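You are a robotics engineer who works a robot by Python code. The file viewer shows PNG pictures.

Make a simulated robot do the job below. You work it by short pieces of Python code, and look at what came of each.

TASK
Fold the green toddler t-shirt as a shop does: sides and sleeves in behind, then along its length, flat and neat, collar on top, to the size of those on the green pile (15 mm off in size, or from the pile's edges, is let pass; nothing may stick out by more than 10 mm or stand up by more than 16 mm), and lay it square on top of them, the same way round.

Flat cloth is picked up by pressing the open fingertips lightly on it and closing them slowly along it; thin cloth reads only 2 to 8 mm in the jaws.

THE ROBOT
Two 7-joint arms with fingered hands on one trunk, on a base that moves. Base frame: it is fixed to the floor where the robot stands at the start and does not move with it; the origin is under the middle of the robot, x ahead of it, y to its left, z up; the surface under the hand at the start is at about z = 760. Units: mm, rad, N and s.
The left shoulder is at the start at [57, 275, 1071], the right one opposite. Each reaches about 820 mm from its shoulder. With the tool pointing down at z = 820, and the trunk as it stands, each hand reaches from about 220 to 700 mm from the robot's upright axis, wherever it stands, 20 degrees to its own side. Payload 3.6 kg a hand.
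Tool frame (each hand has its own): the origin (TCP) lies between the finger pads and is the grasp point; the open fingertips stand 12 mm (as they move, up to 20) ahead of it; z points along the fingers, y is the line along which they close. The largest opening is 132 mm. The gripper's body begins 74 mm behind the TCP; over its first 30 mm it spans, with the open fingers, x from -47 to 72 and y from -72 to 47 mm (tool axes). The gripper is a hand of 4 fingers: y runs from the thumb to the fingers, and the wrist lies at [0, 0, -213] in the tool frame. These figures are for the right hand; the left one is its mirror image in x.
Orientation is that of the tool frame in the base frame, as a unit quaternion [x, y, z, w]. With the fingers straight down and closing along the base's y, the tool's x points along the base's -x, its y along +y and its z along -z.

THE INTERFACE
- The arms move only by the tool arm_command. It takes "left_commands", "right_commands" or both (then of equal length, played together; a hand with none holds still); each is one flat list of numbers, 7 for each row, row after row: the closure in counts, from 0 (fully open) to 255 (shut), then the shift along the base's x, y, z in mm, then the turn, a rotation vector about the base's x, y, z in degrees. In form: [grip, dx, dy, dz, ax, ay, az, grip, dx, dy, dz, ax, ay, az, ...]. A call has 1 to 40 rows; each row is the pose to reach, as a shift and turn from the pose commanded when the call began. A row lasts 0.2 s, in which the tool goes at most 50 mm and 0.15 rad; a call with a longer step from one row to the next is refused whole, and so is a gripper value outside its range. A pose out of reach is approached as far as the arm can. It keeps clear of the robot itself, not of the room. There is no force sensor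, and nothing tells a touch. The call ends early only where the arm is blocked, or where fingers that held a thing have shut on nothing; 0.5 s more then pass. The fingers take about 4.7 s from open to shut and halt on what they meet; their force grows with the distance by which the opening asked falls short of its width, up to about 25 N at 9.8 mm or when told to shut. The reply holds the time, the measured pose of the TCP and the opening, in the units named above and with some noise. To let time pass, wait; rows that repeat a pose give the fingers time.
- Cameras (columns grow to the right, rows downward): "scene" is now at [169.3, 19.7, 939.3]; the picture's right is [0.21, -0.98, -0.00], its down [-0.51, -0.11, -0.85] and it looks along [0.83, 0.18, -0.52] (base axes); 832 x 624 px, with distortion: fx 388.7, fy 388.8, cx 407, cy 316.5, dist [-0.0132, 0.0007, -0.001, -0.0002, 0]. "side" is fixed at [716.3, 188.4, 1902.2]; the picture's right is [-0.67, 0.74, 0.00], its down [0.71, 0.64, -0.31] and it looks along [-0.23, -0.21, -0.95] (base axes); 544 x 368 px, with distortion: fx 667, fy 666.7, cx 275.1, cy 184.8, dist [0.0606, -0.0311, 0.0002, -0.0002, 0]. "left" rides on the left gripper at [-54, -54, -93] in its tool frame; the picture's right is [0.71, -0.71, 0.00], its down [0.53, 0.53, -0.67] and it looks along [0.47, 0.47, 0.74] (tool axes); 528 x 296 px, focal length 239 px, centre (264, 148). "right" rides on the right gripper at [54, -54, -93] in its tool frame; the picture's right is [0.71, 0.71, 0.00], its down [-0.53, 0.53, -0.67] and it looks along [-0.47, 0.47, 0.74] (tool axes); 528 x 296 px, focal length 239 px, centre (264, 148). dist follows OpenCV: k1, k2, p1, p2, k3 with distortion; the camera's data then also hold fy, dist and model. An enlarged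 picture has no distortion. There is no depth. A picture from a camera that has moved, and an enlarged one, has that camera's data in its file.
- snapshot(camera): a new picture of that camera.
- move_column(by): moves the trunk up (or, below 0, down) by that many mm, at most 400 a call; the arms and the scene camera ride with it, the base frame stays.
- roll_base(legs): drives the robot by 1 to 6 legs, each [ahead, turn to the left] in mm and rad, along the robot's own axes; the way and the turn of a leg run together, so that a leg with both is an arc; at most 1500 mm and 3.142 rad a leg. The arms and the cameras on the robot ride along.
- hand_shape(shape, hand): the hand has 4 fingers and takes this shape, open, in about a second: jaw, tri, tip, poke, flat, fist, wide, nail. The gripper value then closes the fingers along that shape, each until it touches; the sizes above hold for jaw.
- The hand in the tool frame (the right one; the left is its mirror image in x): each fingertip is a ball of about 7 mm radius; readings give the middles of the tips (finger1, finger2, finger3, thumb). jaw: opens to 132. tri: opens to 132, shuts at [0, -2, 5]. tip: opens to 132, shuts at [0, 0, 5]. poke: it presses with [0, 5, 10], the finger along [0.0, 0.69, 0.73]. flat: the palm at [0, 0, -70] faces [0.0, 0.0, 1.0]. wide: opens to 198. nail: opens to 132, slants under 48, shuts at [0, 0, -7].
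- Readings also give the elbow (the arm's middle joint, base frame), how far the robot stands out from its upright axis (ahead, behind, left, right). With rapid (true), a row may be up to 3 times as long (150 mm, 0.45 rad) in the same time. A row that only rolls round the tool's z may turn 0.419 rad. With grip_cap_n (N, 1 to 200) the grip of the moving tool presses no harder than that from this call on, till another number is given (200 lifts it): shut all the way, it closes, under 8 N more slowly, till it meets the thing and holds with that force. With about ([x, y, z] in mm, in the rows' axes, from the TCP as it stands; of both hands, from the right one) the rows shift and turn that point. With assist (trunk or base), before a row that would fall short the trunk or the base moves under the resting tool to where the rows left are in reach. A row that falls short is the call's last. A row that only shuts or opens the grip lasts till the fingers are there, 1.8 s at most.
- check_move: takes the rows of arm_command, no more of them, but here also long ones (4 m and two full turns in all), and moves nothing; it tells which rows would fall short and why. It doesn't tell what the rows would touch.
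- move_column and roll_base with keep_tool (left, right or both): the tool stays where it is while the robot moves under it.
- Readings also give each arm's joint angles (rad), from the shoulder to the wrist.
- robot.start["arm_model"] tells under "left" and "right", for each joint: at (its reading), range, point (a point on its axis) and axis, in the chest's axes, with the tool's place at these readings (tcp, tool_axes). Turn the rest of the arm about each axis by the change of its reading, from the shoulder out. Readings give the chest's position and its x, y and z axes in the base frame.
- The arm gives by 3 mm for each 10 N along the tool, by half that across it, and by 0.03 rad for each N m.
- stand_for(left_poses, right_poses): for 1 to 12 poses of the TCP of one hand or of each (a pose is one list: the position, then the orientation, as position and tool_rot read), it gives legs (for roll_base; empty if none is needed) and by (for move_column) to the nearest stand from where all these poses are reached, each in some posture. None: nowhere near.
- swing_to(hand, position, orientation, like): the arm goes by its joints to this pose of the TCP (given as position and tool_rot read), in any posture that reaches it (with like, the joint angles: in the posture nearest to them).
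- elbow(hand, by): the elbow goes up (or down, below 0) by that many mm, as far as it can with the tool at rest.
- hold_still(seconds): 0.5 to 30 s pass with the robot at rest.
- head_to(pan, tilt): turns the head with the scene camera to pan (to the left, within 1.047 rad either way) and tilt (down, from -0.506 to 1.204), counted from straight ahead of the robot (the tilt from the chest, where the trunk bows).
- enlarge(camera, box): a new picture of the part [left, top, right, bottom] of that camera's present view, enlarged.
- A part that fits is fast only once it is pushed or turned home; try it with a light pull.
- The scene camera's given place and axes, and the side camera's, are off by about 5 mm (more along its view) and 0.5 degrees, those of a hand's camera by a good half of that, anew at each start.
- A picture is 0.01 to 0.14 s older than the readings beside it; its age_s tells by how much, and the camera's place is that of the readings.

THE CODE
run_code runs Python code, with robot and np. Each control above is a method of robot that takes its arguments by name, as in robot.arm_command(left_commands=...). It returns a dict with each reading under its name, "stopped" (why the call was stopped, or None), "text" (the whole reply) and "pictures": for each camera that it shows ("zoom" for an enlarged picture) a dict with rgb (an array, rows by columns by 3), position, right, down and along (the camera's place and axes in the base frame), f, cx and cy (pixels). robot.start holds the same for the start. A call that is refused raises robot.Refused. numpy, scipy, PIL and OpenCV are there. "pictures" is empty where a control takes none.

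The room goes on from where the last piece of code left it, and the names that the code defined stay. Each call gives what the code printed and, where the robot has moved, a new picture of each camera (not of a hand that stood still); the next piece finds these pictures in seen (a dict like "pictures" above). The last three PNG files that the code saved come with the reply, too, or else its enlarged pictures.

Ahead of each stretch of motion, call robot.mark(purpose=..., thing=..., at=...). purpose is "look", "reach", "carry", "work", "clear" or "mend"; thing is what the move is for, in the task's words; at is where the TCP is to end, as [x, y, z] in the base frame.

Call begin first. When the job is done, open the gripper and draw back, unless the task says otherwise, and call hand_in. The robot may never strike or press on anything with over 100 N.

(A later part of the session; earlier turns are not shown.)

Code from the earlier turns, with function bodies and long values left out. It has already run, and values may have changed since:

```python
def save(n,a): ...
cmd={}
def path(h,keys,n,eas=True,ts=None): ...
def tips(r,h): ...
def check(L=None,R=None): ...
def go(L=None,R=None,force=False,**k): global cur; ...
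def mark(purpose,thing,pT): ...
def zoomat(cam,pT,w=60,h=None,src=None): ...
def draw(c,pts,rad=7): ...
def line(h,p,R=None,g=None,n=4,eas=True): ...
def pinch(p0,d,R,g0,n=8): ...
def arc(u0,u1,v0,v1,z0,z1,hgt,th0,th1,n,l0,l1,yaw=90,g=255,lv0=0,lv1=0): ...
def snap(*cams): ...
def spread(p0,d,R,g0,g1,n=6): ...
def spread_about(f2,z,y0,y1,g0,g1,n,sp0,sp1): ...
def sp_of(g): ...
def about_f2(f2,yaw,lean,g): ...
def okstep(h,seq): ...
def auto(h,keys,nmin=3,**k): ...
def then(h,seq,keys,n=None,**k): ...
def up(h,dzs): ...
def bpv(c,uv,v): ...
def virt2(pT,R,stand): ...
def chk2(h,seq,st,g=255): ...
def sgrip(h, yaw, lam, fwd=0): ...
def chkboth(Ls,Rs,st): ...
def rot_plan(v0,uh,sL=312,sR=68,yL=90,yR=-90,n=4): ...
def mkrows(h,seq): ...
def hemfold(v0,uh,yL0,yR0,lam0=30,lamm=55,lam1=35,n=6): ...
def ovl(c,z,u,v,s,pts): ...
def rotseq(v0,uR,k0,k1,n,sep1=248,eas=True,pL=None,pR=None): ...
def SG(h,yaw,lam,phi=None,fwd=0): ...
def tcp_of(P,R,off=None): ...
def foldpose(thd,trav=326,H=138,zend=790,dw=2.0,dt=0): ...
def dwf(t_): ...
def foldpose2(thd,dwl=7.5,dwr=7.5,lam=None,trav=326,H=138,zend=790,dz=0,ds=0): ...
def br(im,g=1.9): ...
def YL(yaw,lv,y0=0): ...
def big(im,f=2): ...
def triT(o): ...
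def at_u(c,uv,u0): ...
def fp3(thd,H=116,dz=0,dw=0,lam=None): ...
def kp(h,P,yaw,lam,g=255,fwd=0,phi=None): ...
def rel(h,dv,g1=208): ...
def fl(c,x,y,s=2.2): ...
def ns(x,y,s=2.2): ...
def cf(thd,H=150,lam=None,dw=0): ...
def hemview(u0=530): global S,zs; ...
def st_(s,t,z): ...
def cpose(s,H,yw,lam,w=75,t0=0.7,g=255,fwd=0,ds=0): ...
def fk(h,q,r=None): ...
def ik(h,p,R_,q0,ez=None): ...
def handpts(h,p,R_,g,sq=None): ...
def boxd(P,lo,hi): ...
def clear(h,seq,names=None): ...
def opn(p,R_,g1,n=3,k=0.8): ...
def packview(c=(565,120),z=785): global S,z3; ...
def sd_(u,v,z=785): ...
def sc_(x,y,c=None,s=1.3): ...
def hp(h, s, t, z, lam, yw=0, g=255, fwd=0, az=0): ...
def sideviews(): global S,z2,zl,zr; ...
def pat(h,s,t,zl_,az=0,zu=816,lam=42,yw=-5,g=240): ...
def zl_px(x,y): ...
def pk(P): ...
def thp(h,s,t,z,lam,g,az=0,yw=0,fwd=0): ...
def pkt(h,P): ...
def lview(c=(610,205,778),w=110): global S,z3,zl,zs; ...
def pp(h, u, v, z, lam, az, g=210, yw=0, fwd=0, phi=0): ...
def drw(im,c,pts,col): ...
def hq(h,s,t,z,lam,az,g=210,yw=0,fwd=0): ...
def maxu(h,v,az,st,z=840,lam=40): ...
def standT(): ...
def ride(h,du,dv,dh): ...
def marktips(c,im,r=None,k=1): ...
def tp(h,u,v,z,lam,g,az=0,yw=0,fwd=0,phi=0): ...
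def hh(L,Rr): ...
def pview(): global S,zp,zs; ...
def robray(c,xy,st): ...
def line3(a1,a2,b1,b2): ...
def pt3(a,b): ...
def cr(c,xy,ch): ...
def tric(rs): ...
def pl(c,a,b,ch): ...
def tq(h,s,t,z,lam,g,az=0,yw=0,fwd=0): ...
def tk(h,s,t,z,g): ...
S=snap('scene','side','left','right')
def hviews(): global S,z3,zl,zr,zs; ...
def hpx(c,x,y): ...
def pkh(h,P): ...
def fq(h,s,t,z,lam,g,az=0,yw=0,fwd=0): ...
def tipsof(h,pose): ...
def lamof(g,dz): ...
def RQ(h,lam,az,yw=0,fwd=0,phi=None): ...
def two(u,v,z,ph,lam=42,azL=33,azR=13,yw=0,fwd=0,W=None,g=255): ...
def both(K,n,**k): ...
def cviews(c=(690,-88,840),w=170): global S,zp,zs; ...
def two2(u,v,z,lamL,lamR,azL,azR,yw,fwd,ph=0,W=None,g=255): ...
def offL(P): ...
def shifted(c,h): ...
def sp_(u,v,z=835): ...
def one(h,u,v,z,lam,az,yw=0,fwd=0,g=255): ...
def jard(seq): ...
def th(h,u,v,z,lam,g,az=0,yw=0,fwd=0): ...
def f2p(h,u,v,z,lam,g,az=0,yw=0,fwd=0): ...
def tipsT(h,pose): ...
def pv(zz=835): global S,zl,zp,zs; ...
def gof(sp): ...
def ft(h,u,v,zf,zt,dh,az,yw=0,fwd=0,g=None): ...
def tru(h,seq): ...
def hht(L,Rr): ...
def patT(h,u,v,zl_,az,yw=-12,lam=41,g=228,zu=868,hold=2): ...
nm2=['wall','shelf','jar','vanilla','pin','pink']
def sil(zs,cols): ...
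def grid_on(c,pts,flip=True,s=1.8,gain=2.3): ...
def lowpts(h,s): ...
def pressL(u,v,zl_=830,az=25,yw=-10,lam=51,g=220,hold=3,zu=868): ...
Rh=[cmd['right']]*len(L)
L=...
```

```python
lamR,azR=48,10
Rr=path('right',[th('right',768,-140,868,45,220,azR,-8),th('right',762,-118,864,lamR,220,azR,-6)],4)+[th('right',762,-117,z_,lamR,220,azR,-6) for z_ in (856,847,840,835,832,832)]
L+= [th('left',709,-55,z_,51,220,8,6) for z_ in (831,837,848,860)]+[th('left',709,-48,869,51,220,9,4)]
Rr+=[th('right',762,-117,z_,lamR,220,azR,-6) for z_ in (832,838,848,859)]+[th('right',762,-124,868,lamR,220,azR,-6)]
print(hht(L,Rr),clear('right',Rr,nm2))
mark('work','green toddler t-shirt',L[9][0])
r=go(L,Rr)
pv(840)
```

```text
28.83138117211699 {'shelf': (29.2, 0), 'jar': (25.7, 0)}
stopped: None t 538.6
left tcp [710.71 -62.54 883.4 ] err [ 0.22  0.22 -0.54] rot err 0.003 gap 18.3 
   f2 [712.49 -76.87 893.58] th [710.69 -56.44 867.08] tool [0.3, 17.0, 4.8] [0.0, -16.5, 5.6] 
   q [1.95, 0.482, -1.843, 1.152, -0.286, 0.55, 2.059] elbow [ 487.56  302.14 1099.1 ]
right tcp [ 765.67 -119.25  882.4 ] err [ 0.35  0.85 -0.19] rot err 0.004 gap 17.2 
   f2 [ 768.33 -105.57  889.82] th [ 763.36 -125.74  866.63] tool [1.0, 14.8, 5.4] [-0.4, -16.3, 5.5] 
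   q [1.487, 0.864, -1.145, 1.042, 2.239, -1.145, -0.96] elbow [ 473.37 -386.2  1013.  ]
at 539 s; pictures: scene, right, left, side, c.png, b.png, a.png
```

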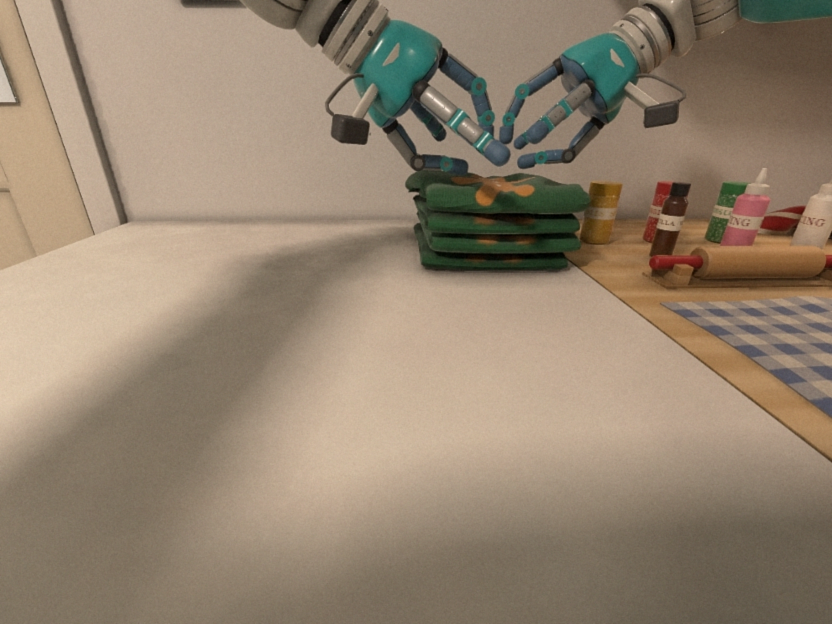

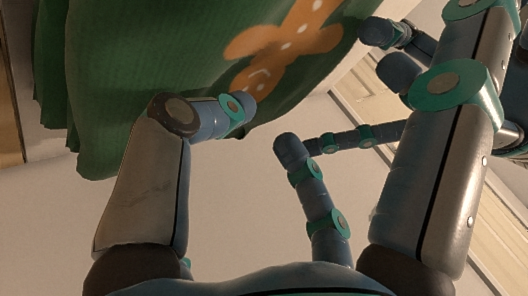

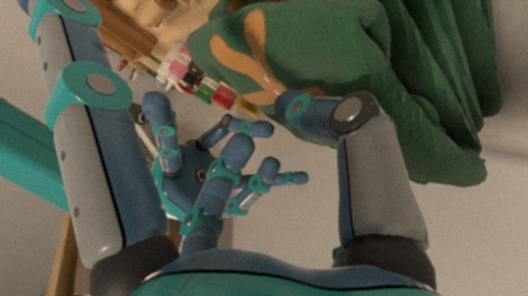

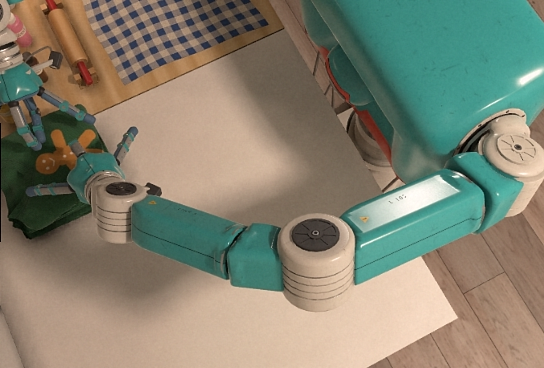

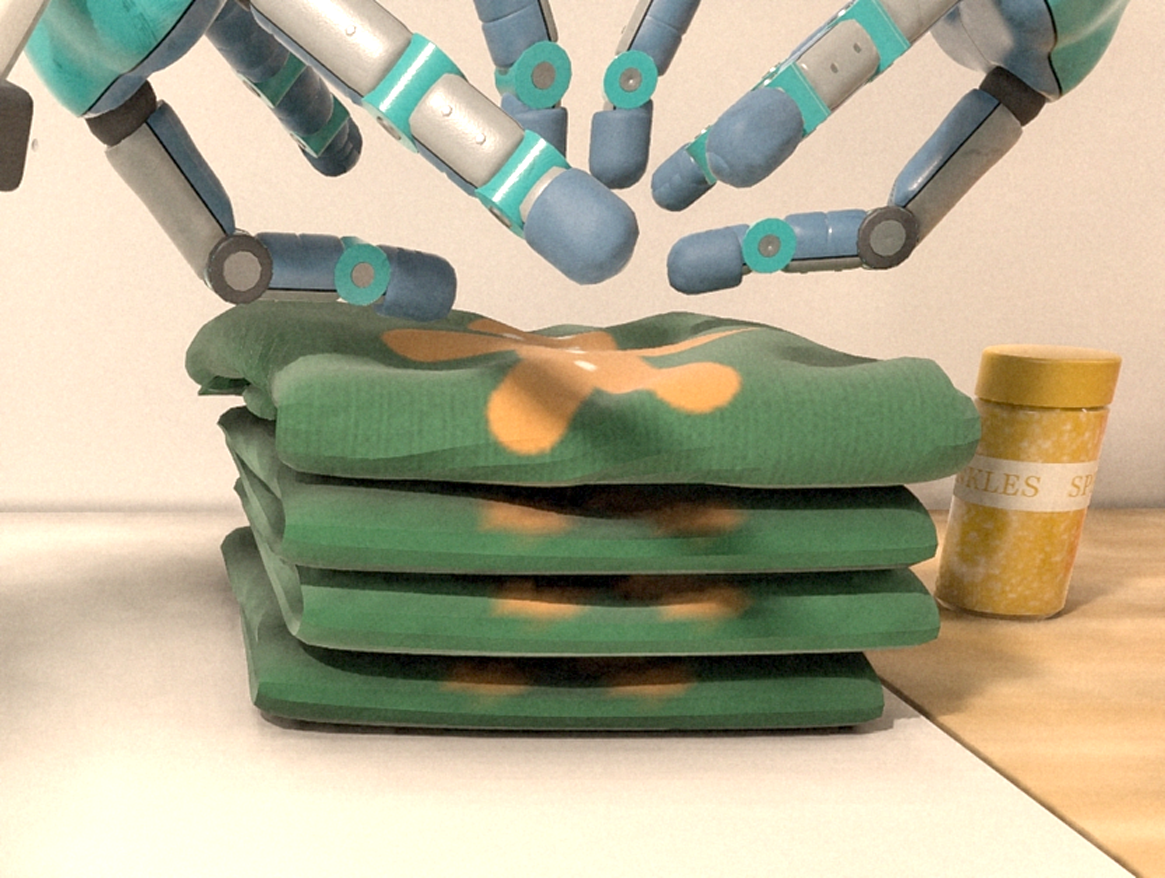

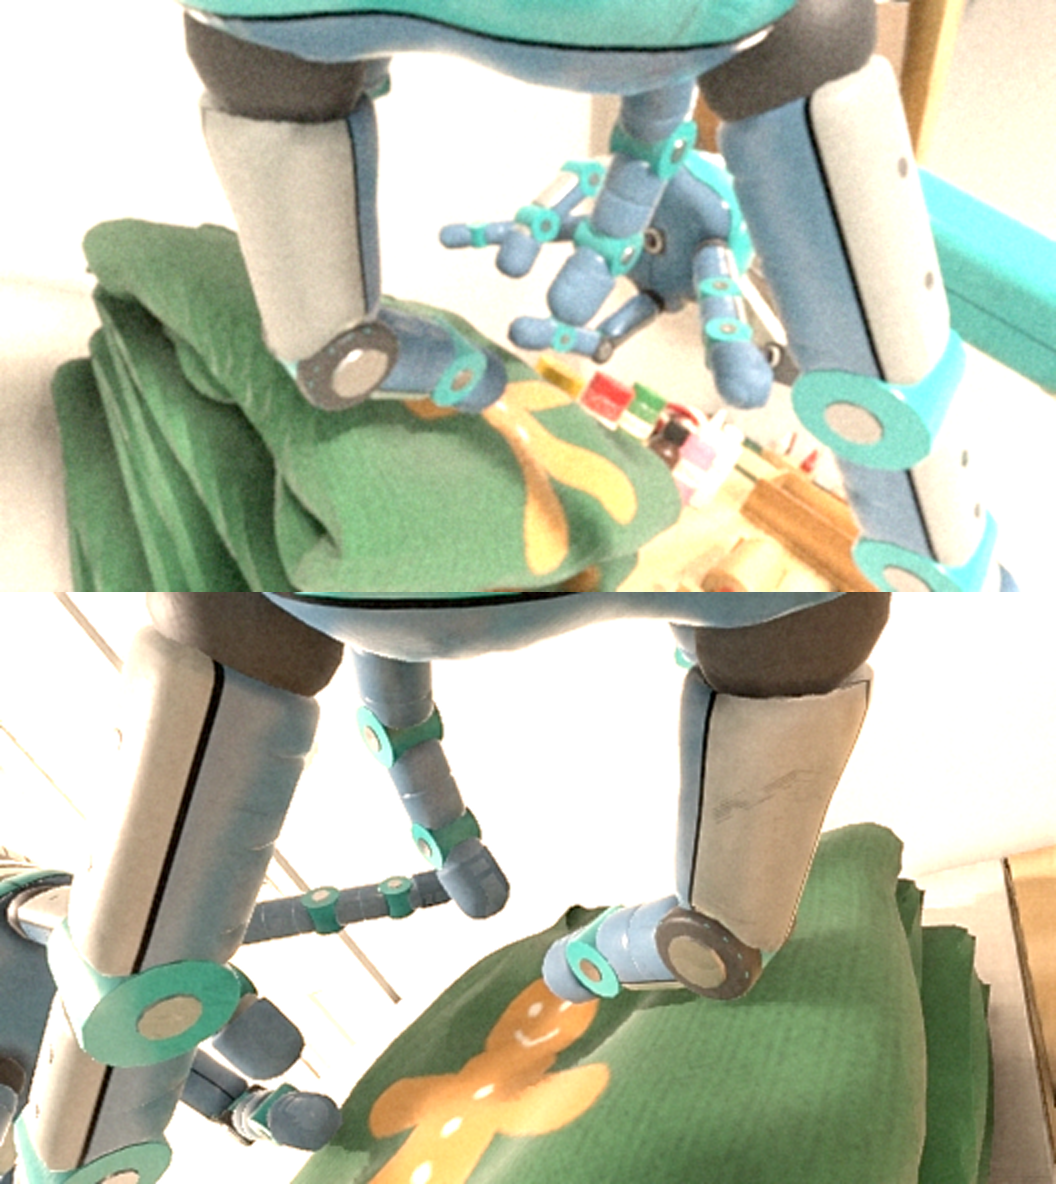

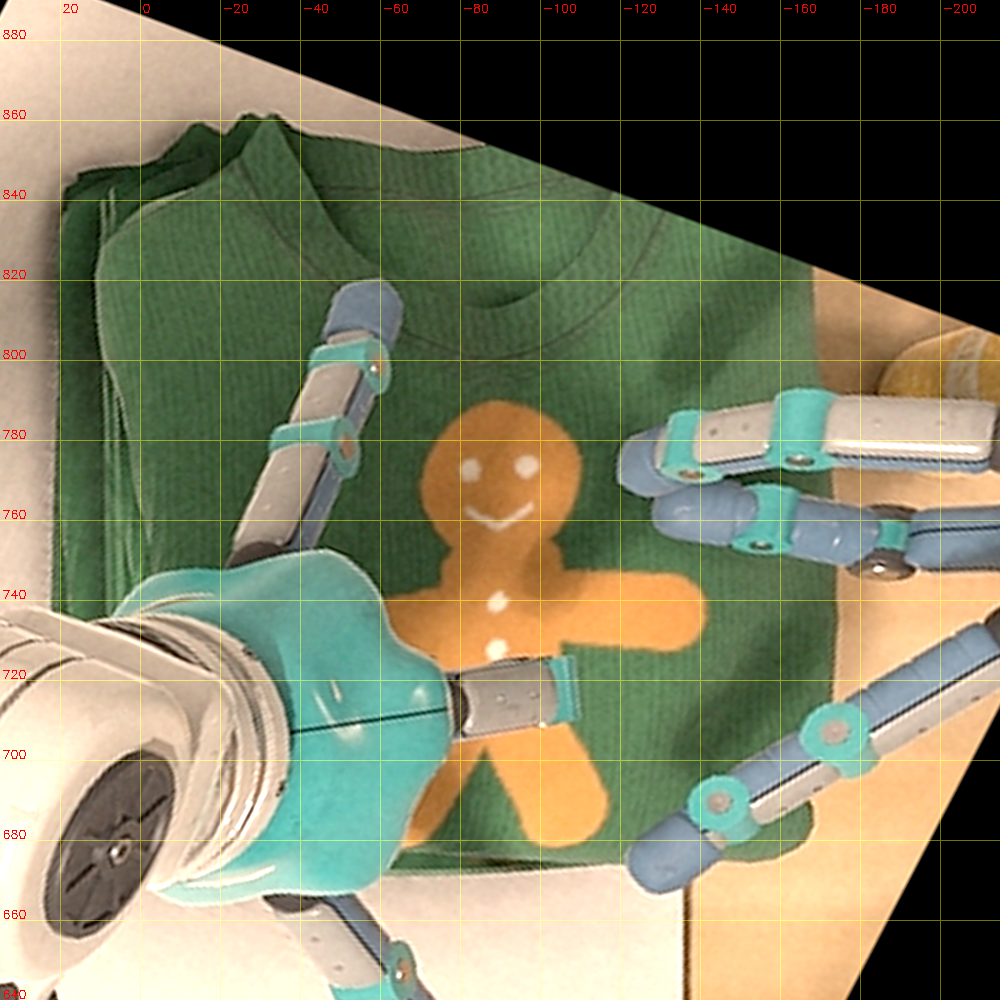

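```python
lam,g,az,yw=50,236,31,-14
L=auto('left',[th('left',755,0,873,50,228,20,-5),th('left',802,25,866,50,g,29,-12),th('left',814,25,850,lam,g,az,yw),th('left',815,22,834,lam,g,az,yw)],nmin=10)
Rr=path('right',[th('right',795,-126,867,44,224,12,-10),th('right',812,-124,858,42,228,13,-12),th('right',812,-123,841,42,228,13,-12)],len(L))
vs=[18,14,10,6,2,-1,-2]
L2=[th('left',815,v_,z_,lam,g,az,yw) for v_,z_ in zip(vs,[831,830.5,830.5,830.5,830.5,830.5,830.5])]
R2=[th('right',812,v_,838.5,42,228,13,-12) for v_ in [-123,-125,-128,-131,-134,-136,-137]]
print(len(L),[round(hht([a],[b])) for a,b in zip(L+L2,Rr+R2)],clear('left',L+L2,nm2),clear('right',Rr+R2,nm2),jard(Rr+R2),check(L+L2,Rr+R2),okstep('right',Rr))
for s in L[2:]+[L2[-1]]: print(tipsT('left',s))
print(tipsT('right',R2[-1]))
```

```text
10 [46, 55, 57, 55, 52, 51, 49, 45, 44, 41, 37, 36, 35, 34, 33, 32, 32] {} {'wall': (34.2, 16), 'shelf': (33.6, 5), 'jar': (20.4, 16)} (23.7, 25) every row is in reach True
[[738.0, -37.0, 894.0], [732.0, -20.0, 872.0], [823.0, 9.0, 890.0], [641.0, -46.0, 892.0]]
[[752.0, -23.0, 893.0], [745.0, -8.0, 873.0], [834.0, 29.0, 887.0], [657.0, -41.0, 896.0]]
[[769.0, -10.0, 893.0], [760.0, 4.0, 873.0], [846.0, 48.0, 884.0], [676.0, -36.0, 899.0]]
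[[787.0, 3.0, 890.0], [777.0, 16.0, 872.0], [859.0, 67.0, 879.0], [697.0, -30.0, 900.0]]
[[805.0, 13.0, 886.0], [794.0, 24.0, 869.0], [871.0, 82.0, 872.0], [718.0, -28.0, 899.0]]
[[819.0, 16.0, 879.0], [807.0, 25.0, 862.0], [880.0, 88.0, 863.0], [735.0, -31.0, 895.0]]
[[826.0, 16.0, 864.0], [814.0, 25.0, 848.0], [885.0, 91.0, 847.0], [745.0, -33.0, 882.0]]
[[827.0, 13.0, 850.0], [815.0, 22.0, 834.0], [885.0, 88.0, 833.0], [746.0, -36.0, 868.0]]
[[827.0, -11.0, 847.0], [815.0, -2.0, 830.0], [885.0, 64.0, 829.0], [746.0, -60.0, 865.0]]
[[821.0, -119.0, 856.0], [812.0, -137.0, 838.0], [727.0, -104.0, 870.0], [903.0, -170.0, 844.0]]
at 539 s; pictures: scene, side
```

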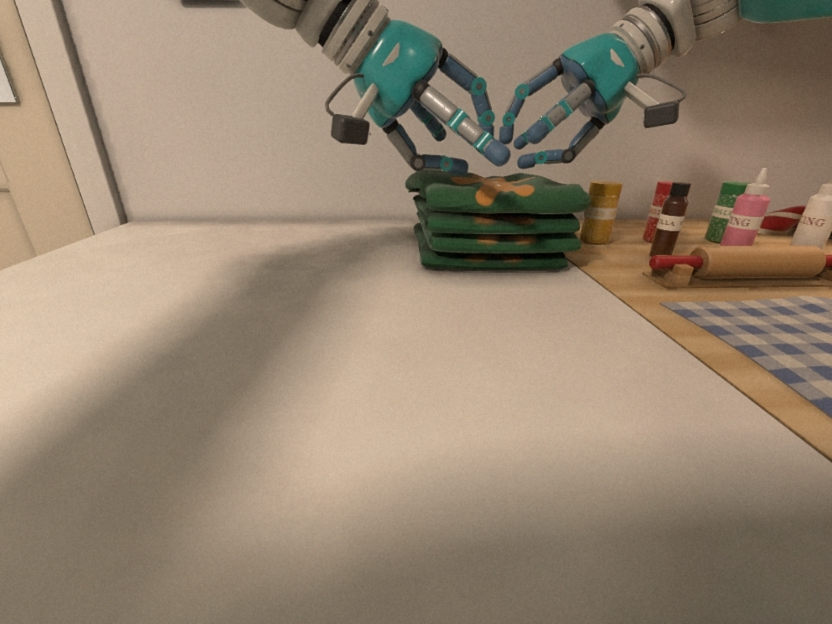

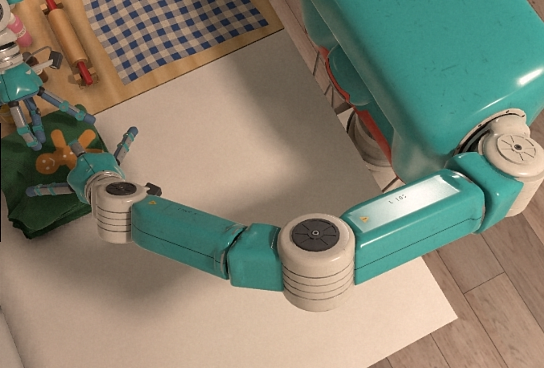

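```python
mark('reach','green toddler t-shirt',L[-1][0])
r=go(L,Rr)
pv(840)
z1=zoomat('scene',(815,0,830),w=45,src=S)
save('a.png',big(br(z1['rgb'],2.2),1.3))
```

```text
stopped: None t 541.1
left tcp [820.63  12.   844.9 ] err [ 0.22  0.15 -0.54] rot err 0.005 gap 10.1 
   f2 [829.99   4.6  850.86] th [816.05  13.74 831.66] tool [1.0, 12.4, 4.8] [0.2, -13.0, 5.5] 
   q [1.894, 0.408, -2.046, 0.857, -0.147, 0.475, 2.459] elbow [ 493.59  289.23 1070.  ]
right tcp [ 817.59 -119.33  853.4 ] err [0.88 0.34 0.09] rot err 0.003 gap 15.2 
   f2 [ 823.23 -106.24  859.01] th [ 813.39 -125.54  840.93] tool [0.1, 14.4, 5.2] [0.0, -13.8, 4.6] 
   q [1.587, 0.595, -1.22, 0.511, 2.217, -1.279, -1.012] elbow [ 500.76 -301.64 1012.  ]
at 541 s; pictures: scene, right, left, side, c.png, b.png, a.png
```

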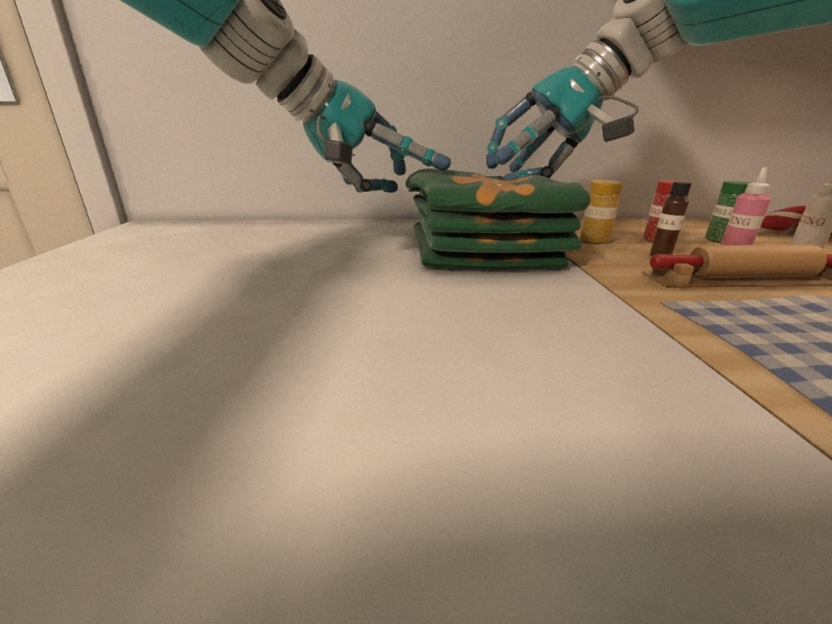

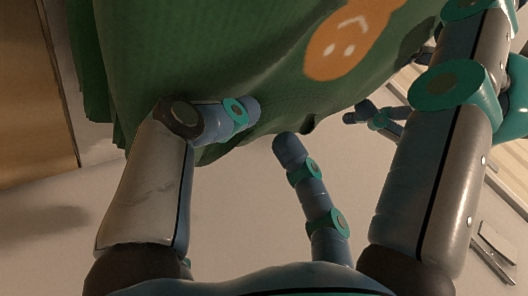

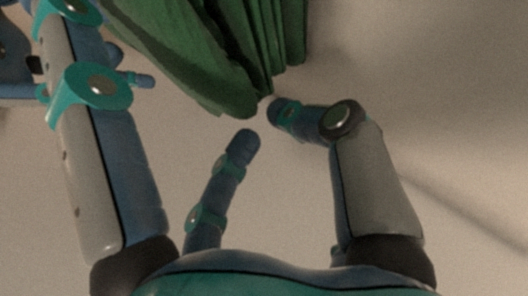

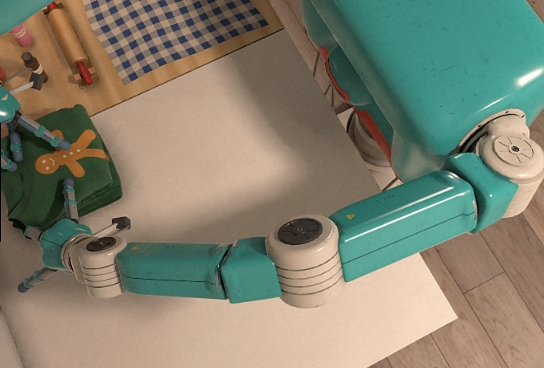

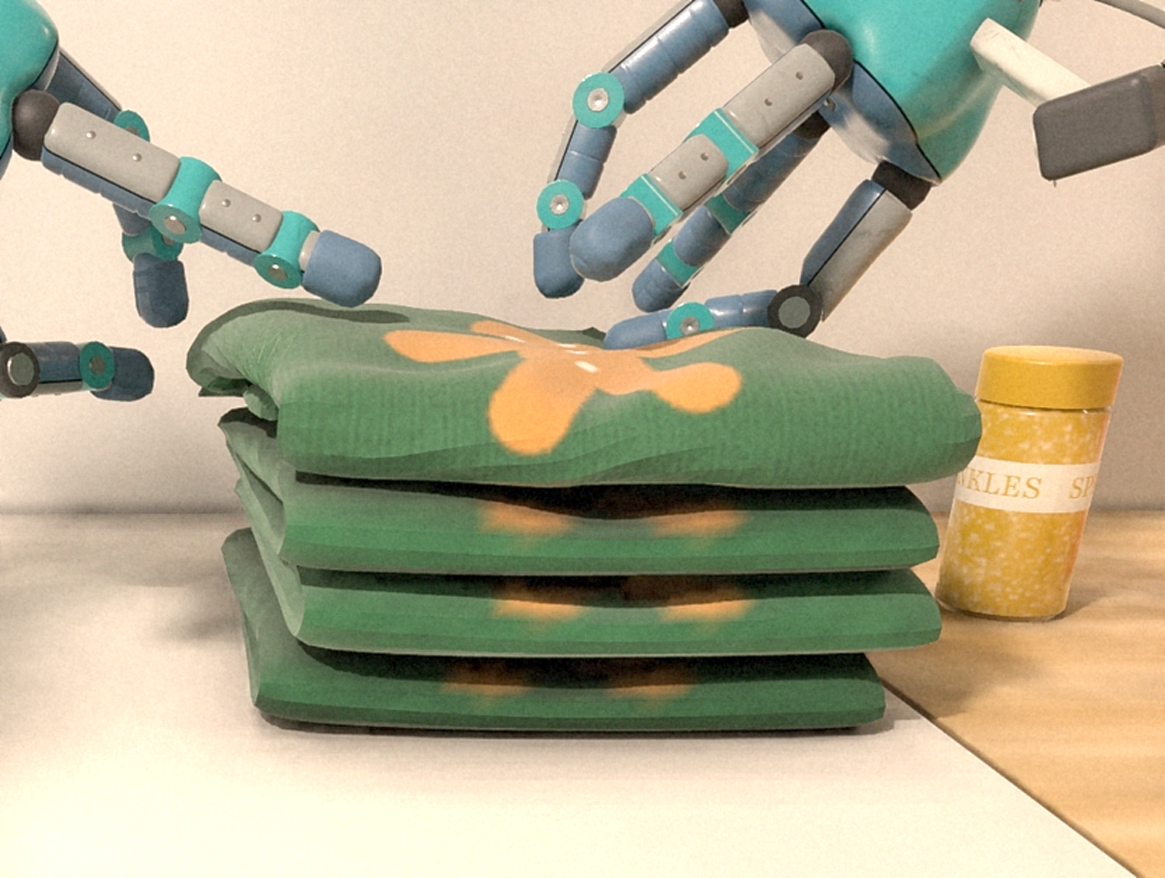

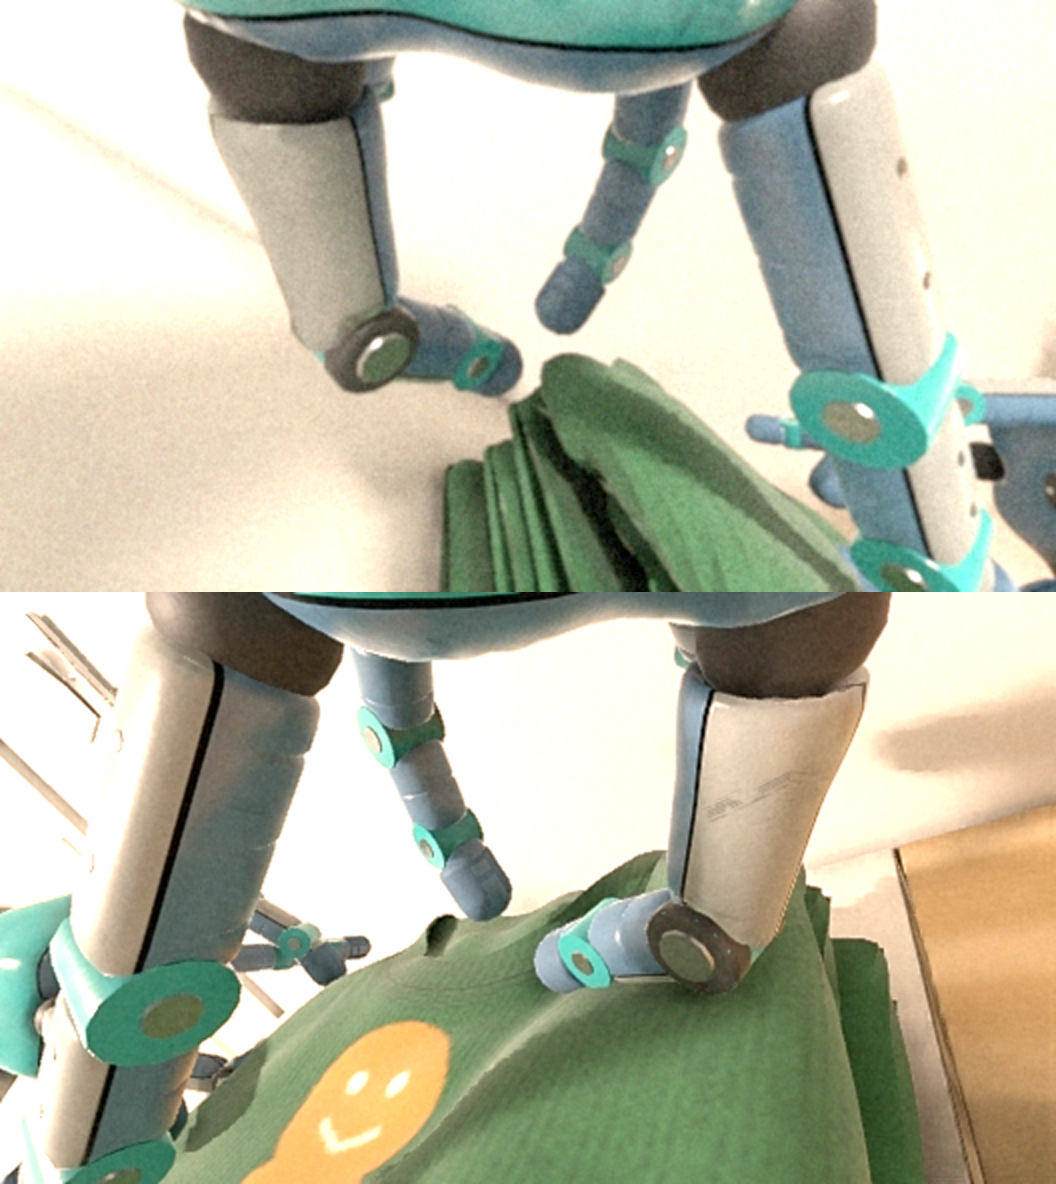

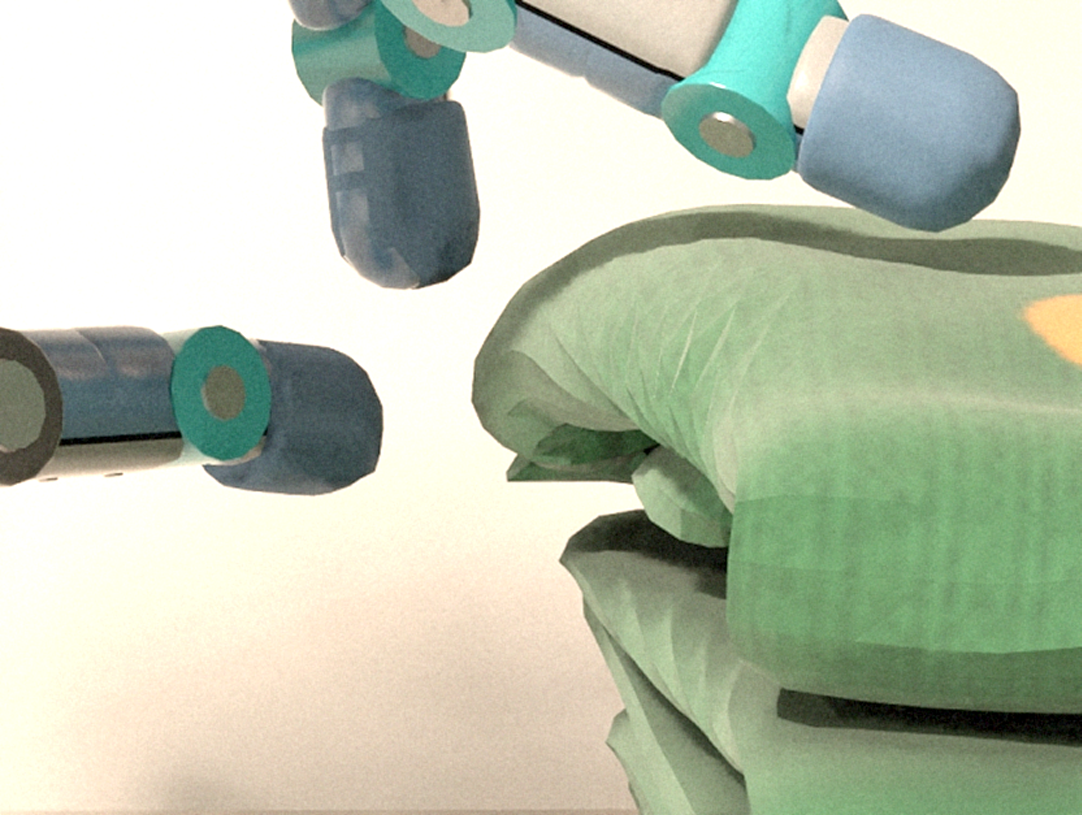

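```python
vs=[16,11,7,3,-1,-4,-5]
L2=[th('left',815,v_,834.3,lam,g,az,yw) for v_ in vs]
R2=[th('right',812,v_,838.5,42,228,13,-12) for v_ in [-123,-124,-127,-130,-133,-136,-137]]
print(hht(L2,R2))
mark('work','green toddler t-shirt',L2[-1][0])
r=go(L2,R2)
pv(840)
z1=zoomat('scene',(815,0,830),w=45,src=S)
save('b.png',big(br(z1['rgb'],2.2),1.3))
```

```text
29.067781531581485
stopped: None t 543.0
left tcp [820.6  -14.86 845.  ] err [ 0.2   0.29 -0.74] rot err 0.004 gap 10.1 
   f2 [830.04 -22.19 850.92] th [815.96 -13.16 831.78] tool [1.0, 12.4, 4.8] [0.2, -13.0, 5.5] 
   q [1.899, 0.326, -2.063, 0.777, -0.141, 0.485, 2.508] elbow [ 492.17  264.41 1064.  ]
right tcp [ 817.47 -132.9   850.8 ] err [ 0.76  0.76 -0.01] rot err 0.003 gap 16.0 
   f2 [ 823.11 -119.82  856.41] th [ 813.27 -139.11  838.33] tool [0.1, 14.4, 5.2] [0.0, -13.8, 4.6] 
   q [1.576, 0.609, -1.206, 0.499, 2.213, -1.299, -1.037] elbow [ 499.76 -307.34 1010.2 ]
at 543 s; pictures: scene, right, left, side, c.png, a.png, b.png
```

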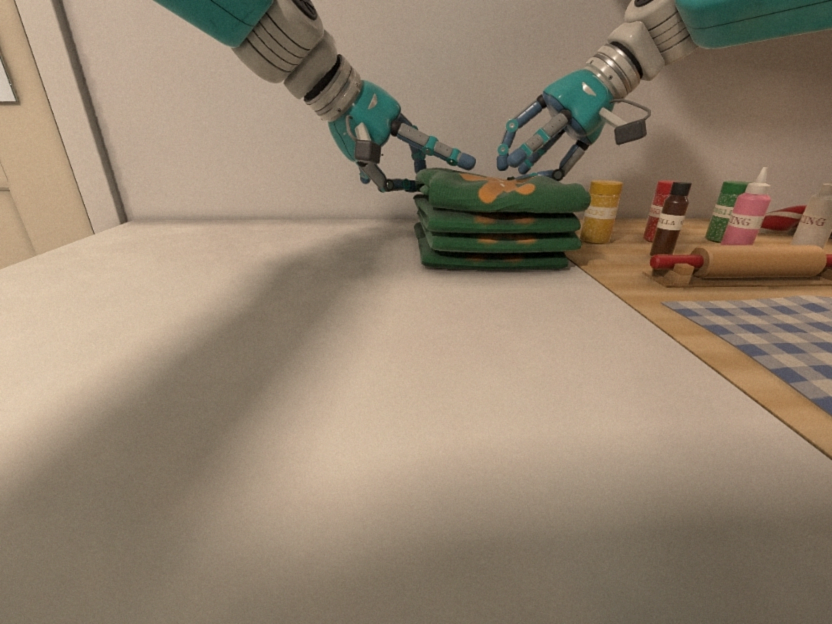

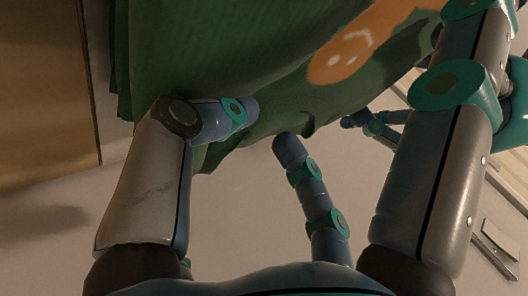

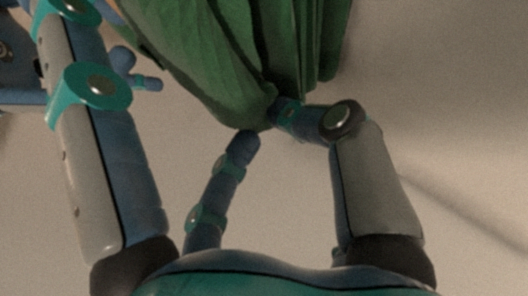

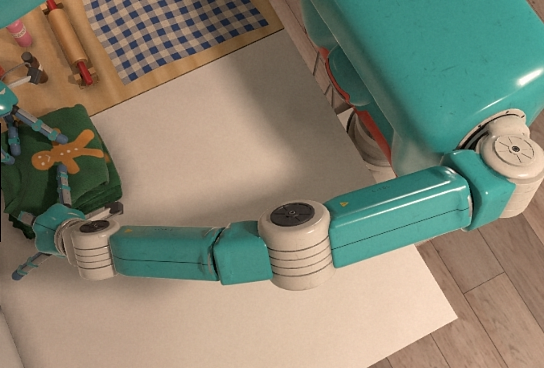

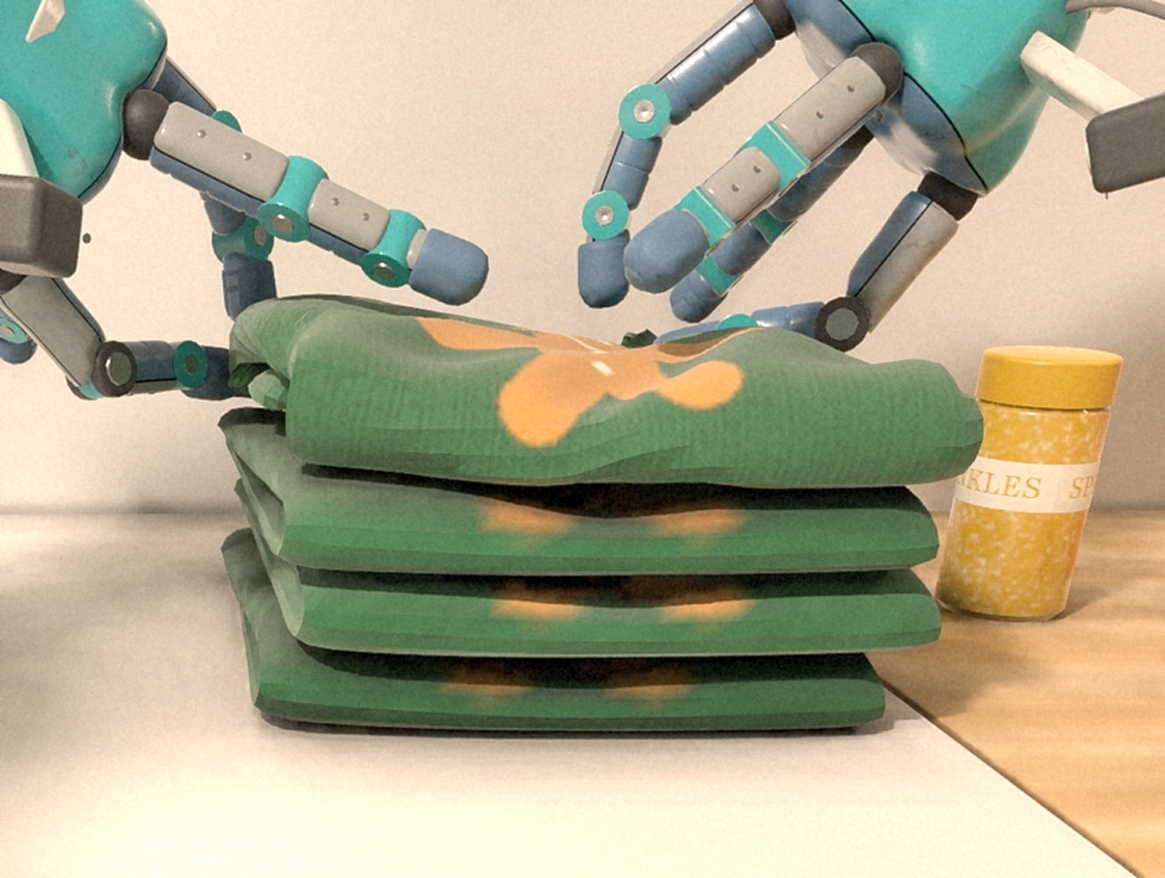

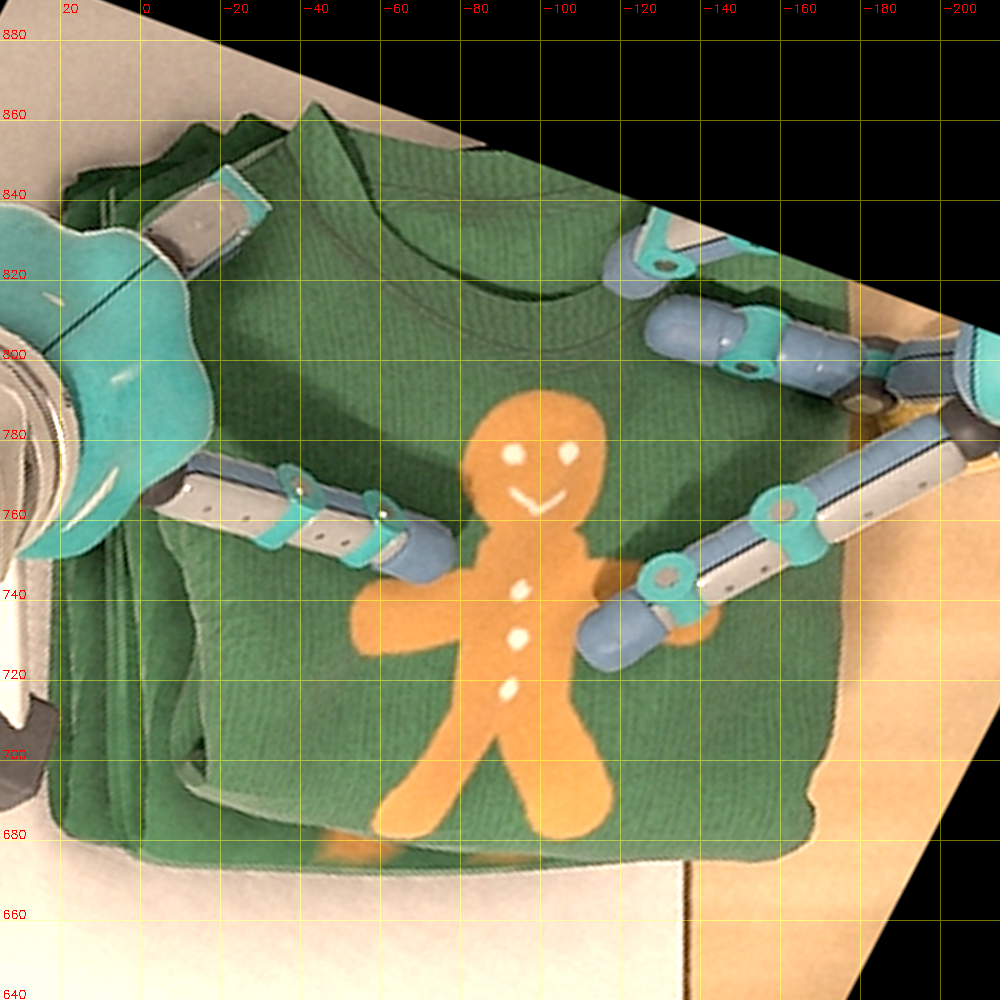

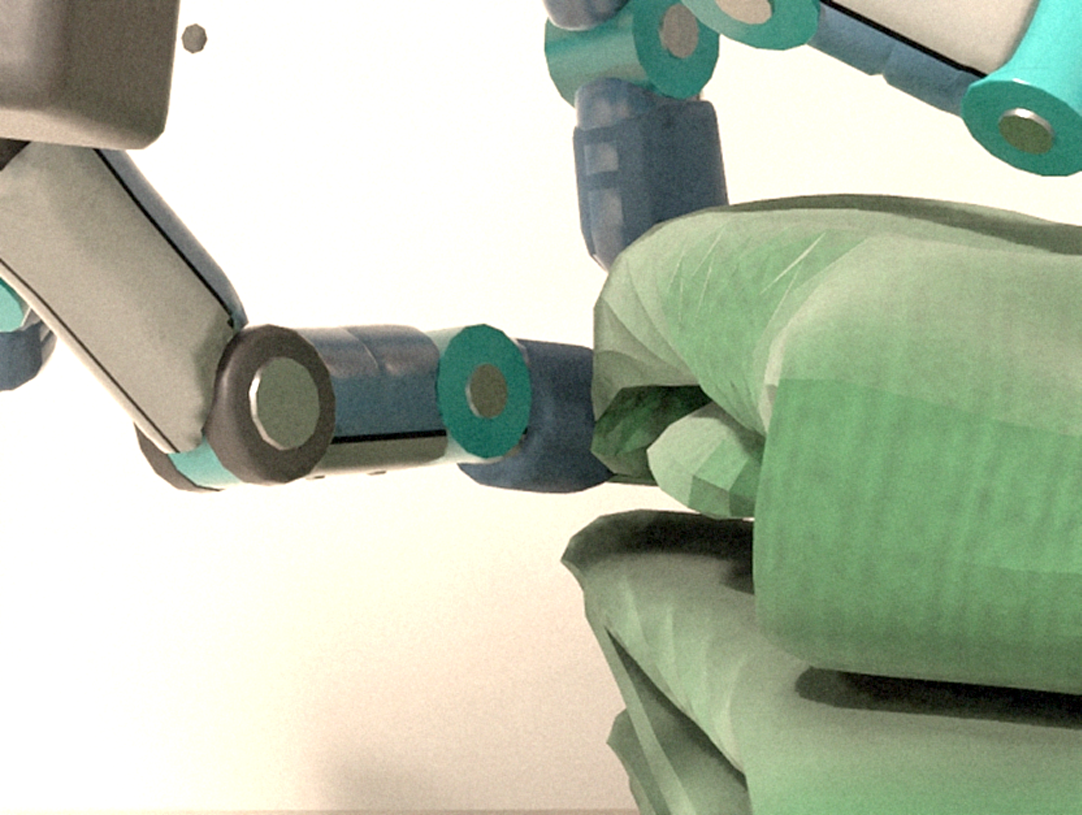

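```python
Rr=[th('right',812,-137,z_,42,228,13,-12) for z_ in (841,847,856)]
L=[th('left',815,-5,834.3,lam,g,az,yw)]*3+[th('left',815,v_,834.5,lam,g,az,yw) for v_ in (-2,5,14)]
L=then('left',L,[th('left',806,36,845,lam,230,29,-12),th('left',780,50,862,lam,222,25,-8)],n=4)
Rr=then('right',Rr,[th('right',806,-146,866,42,226,13,-12),th('right',770,-178,868,43,220,13,-12)],n=len(L)-3)
print(hht(L,Rr),clear('left',L,nm2),clear('right',Rr,nm2),jard(Rr),okstep('left',L),okstep('right',Rr))
mark('clear','green toddler t-shirt',L[-1][0])
r=go(L,Rr)
pv(840)
```

```text
29.219674055255833 {} {'wall': (34.2, 2), 'shelf': (28.9, 6), 'jar': (19.5, 6)} (24.9, 25) True True
stopped: None t 545.6
left tcp [785.88  36.94 876.9 ] err [ 0.09 -0.04  0.54] rot err 0.006 gap 17.6 
   f2 [794.18  26.1  884.72] th [781.62  41.2  861.9 ] tool [0.5, 14.8, 5.3] [0.2, -15.3, 5.2] 
   q [1.951, 0.592, -1.997, 1.112, -0.195, 0.475, 2.306] elbow [ 483.16  337.28 1106.  ]
right tcp [ 775.74 -172.98  881.6 ] err [ 0.35  0.53 -0.2 ] rot err 0.006 gap 16.8 
   f2 [ 782.72 -159.54  888.65] th [ 770.55 -178.44  866.72] tool [-0.8, 16.0, 4.7] [0.8, -15.3, 6.6] 
   q [1.525, 0.911, -1.21, 0.967, 2.236, -1.218, -0.876] elbow [ 468.13 -395.7  1028.1 ]
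at 546 s; pictures: scene, right, left, side, c.png, b.png, a.png
```

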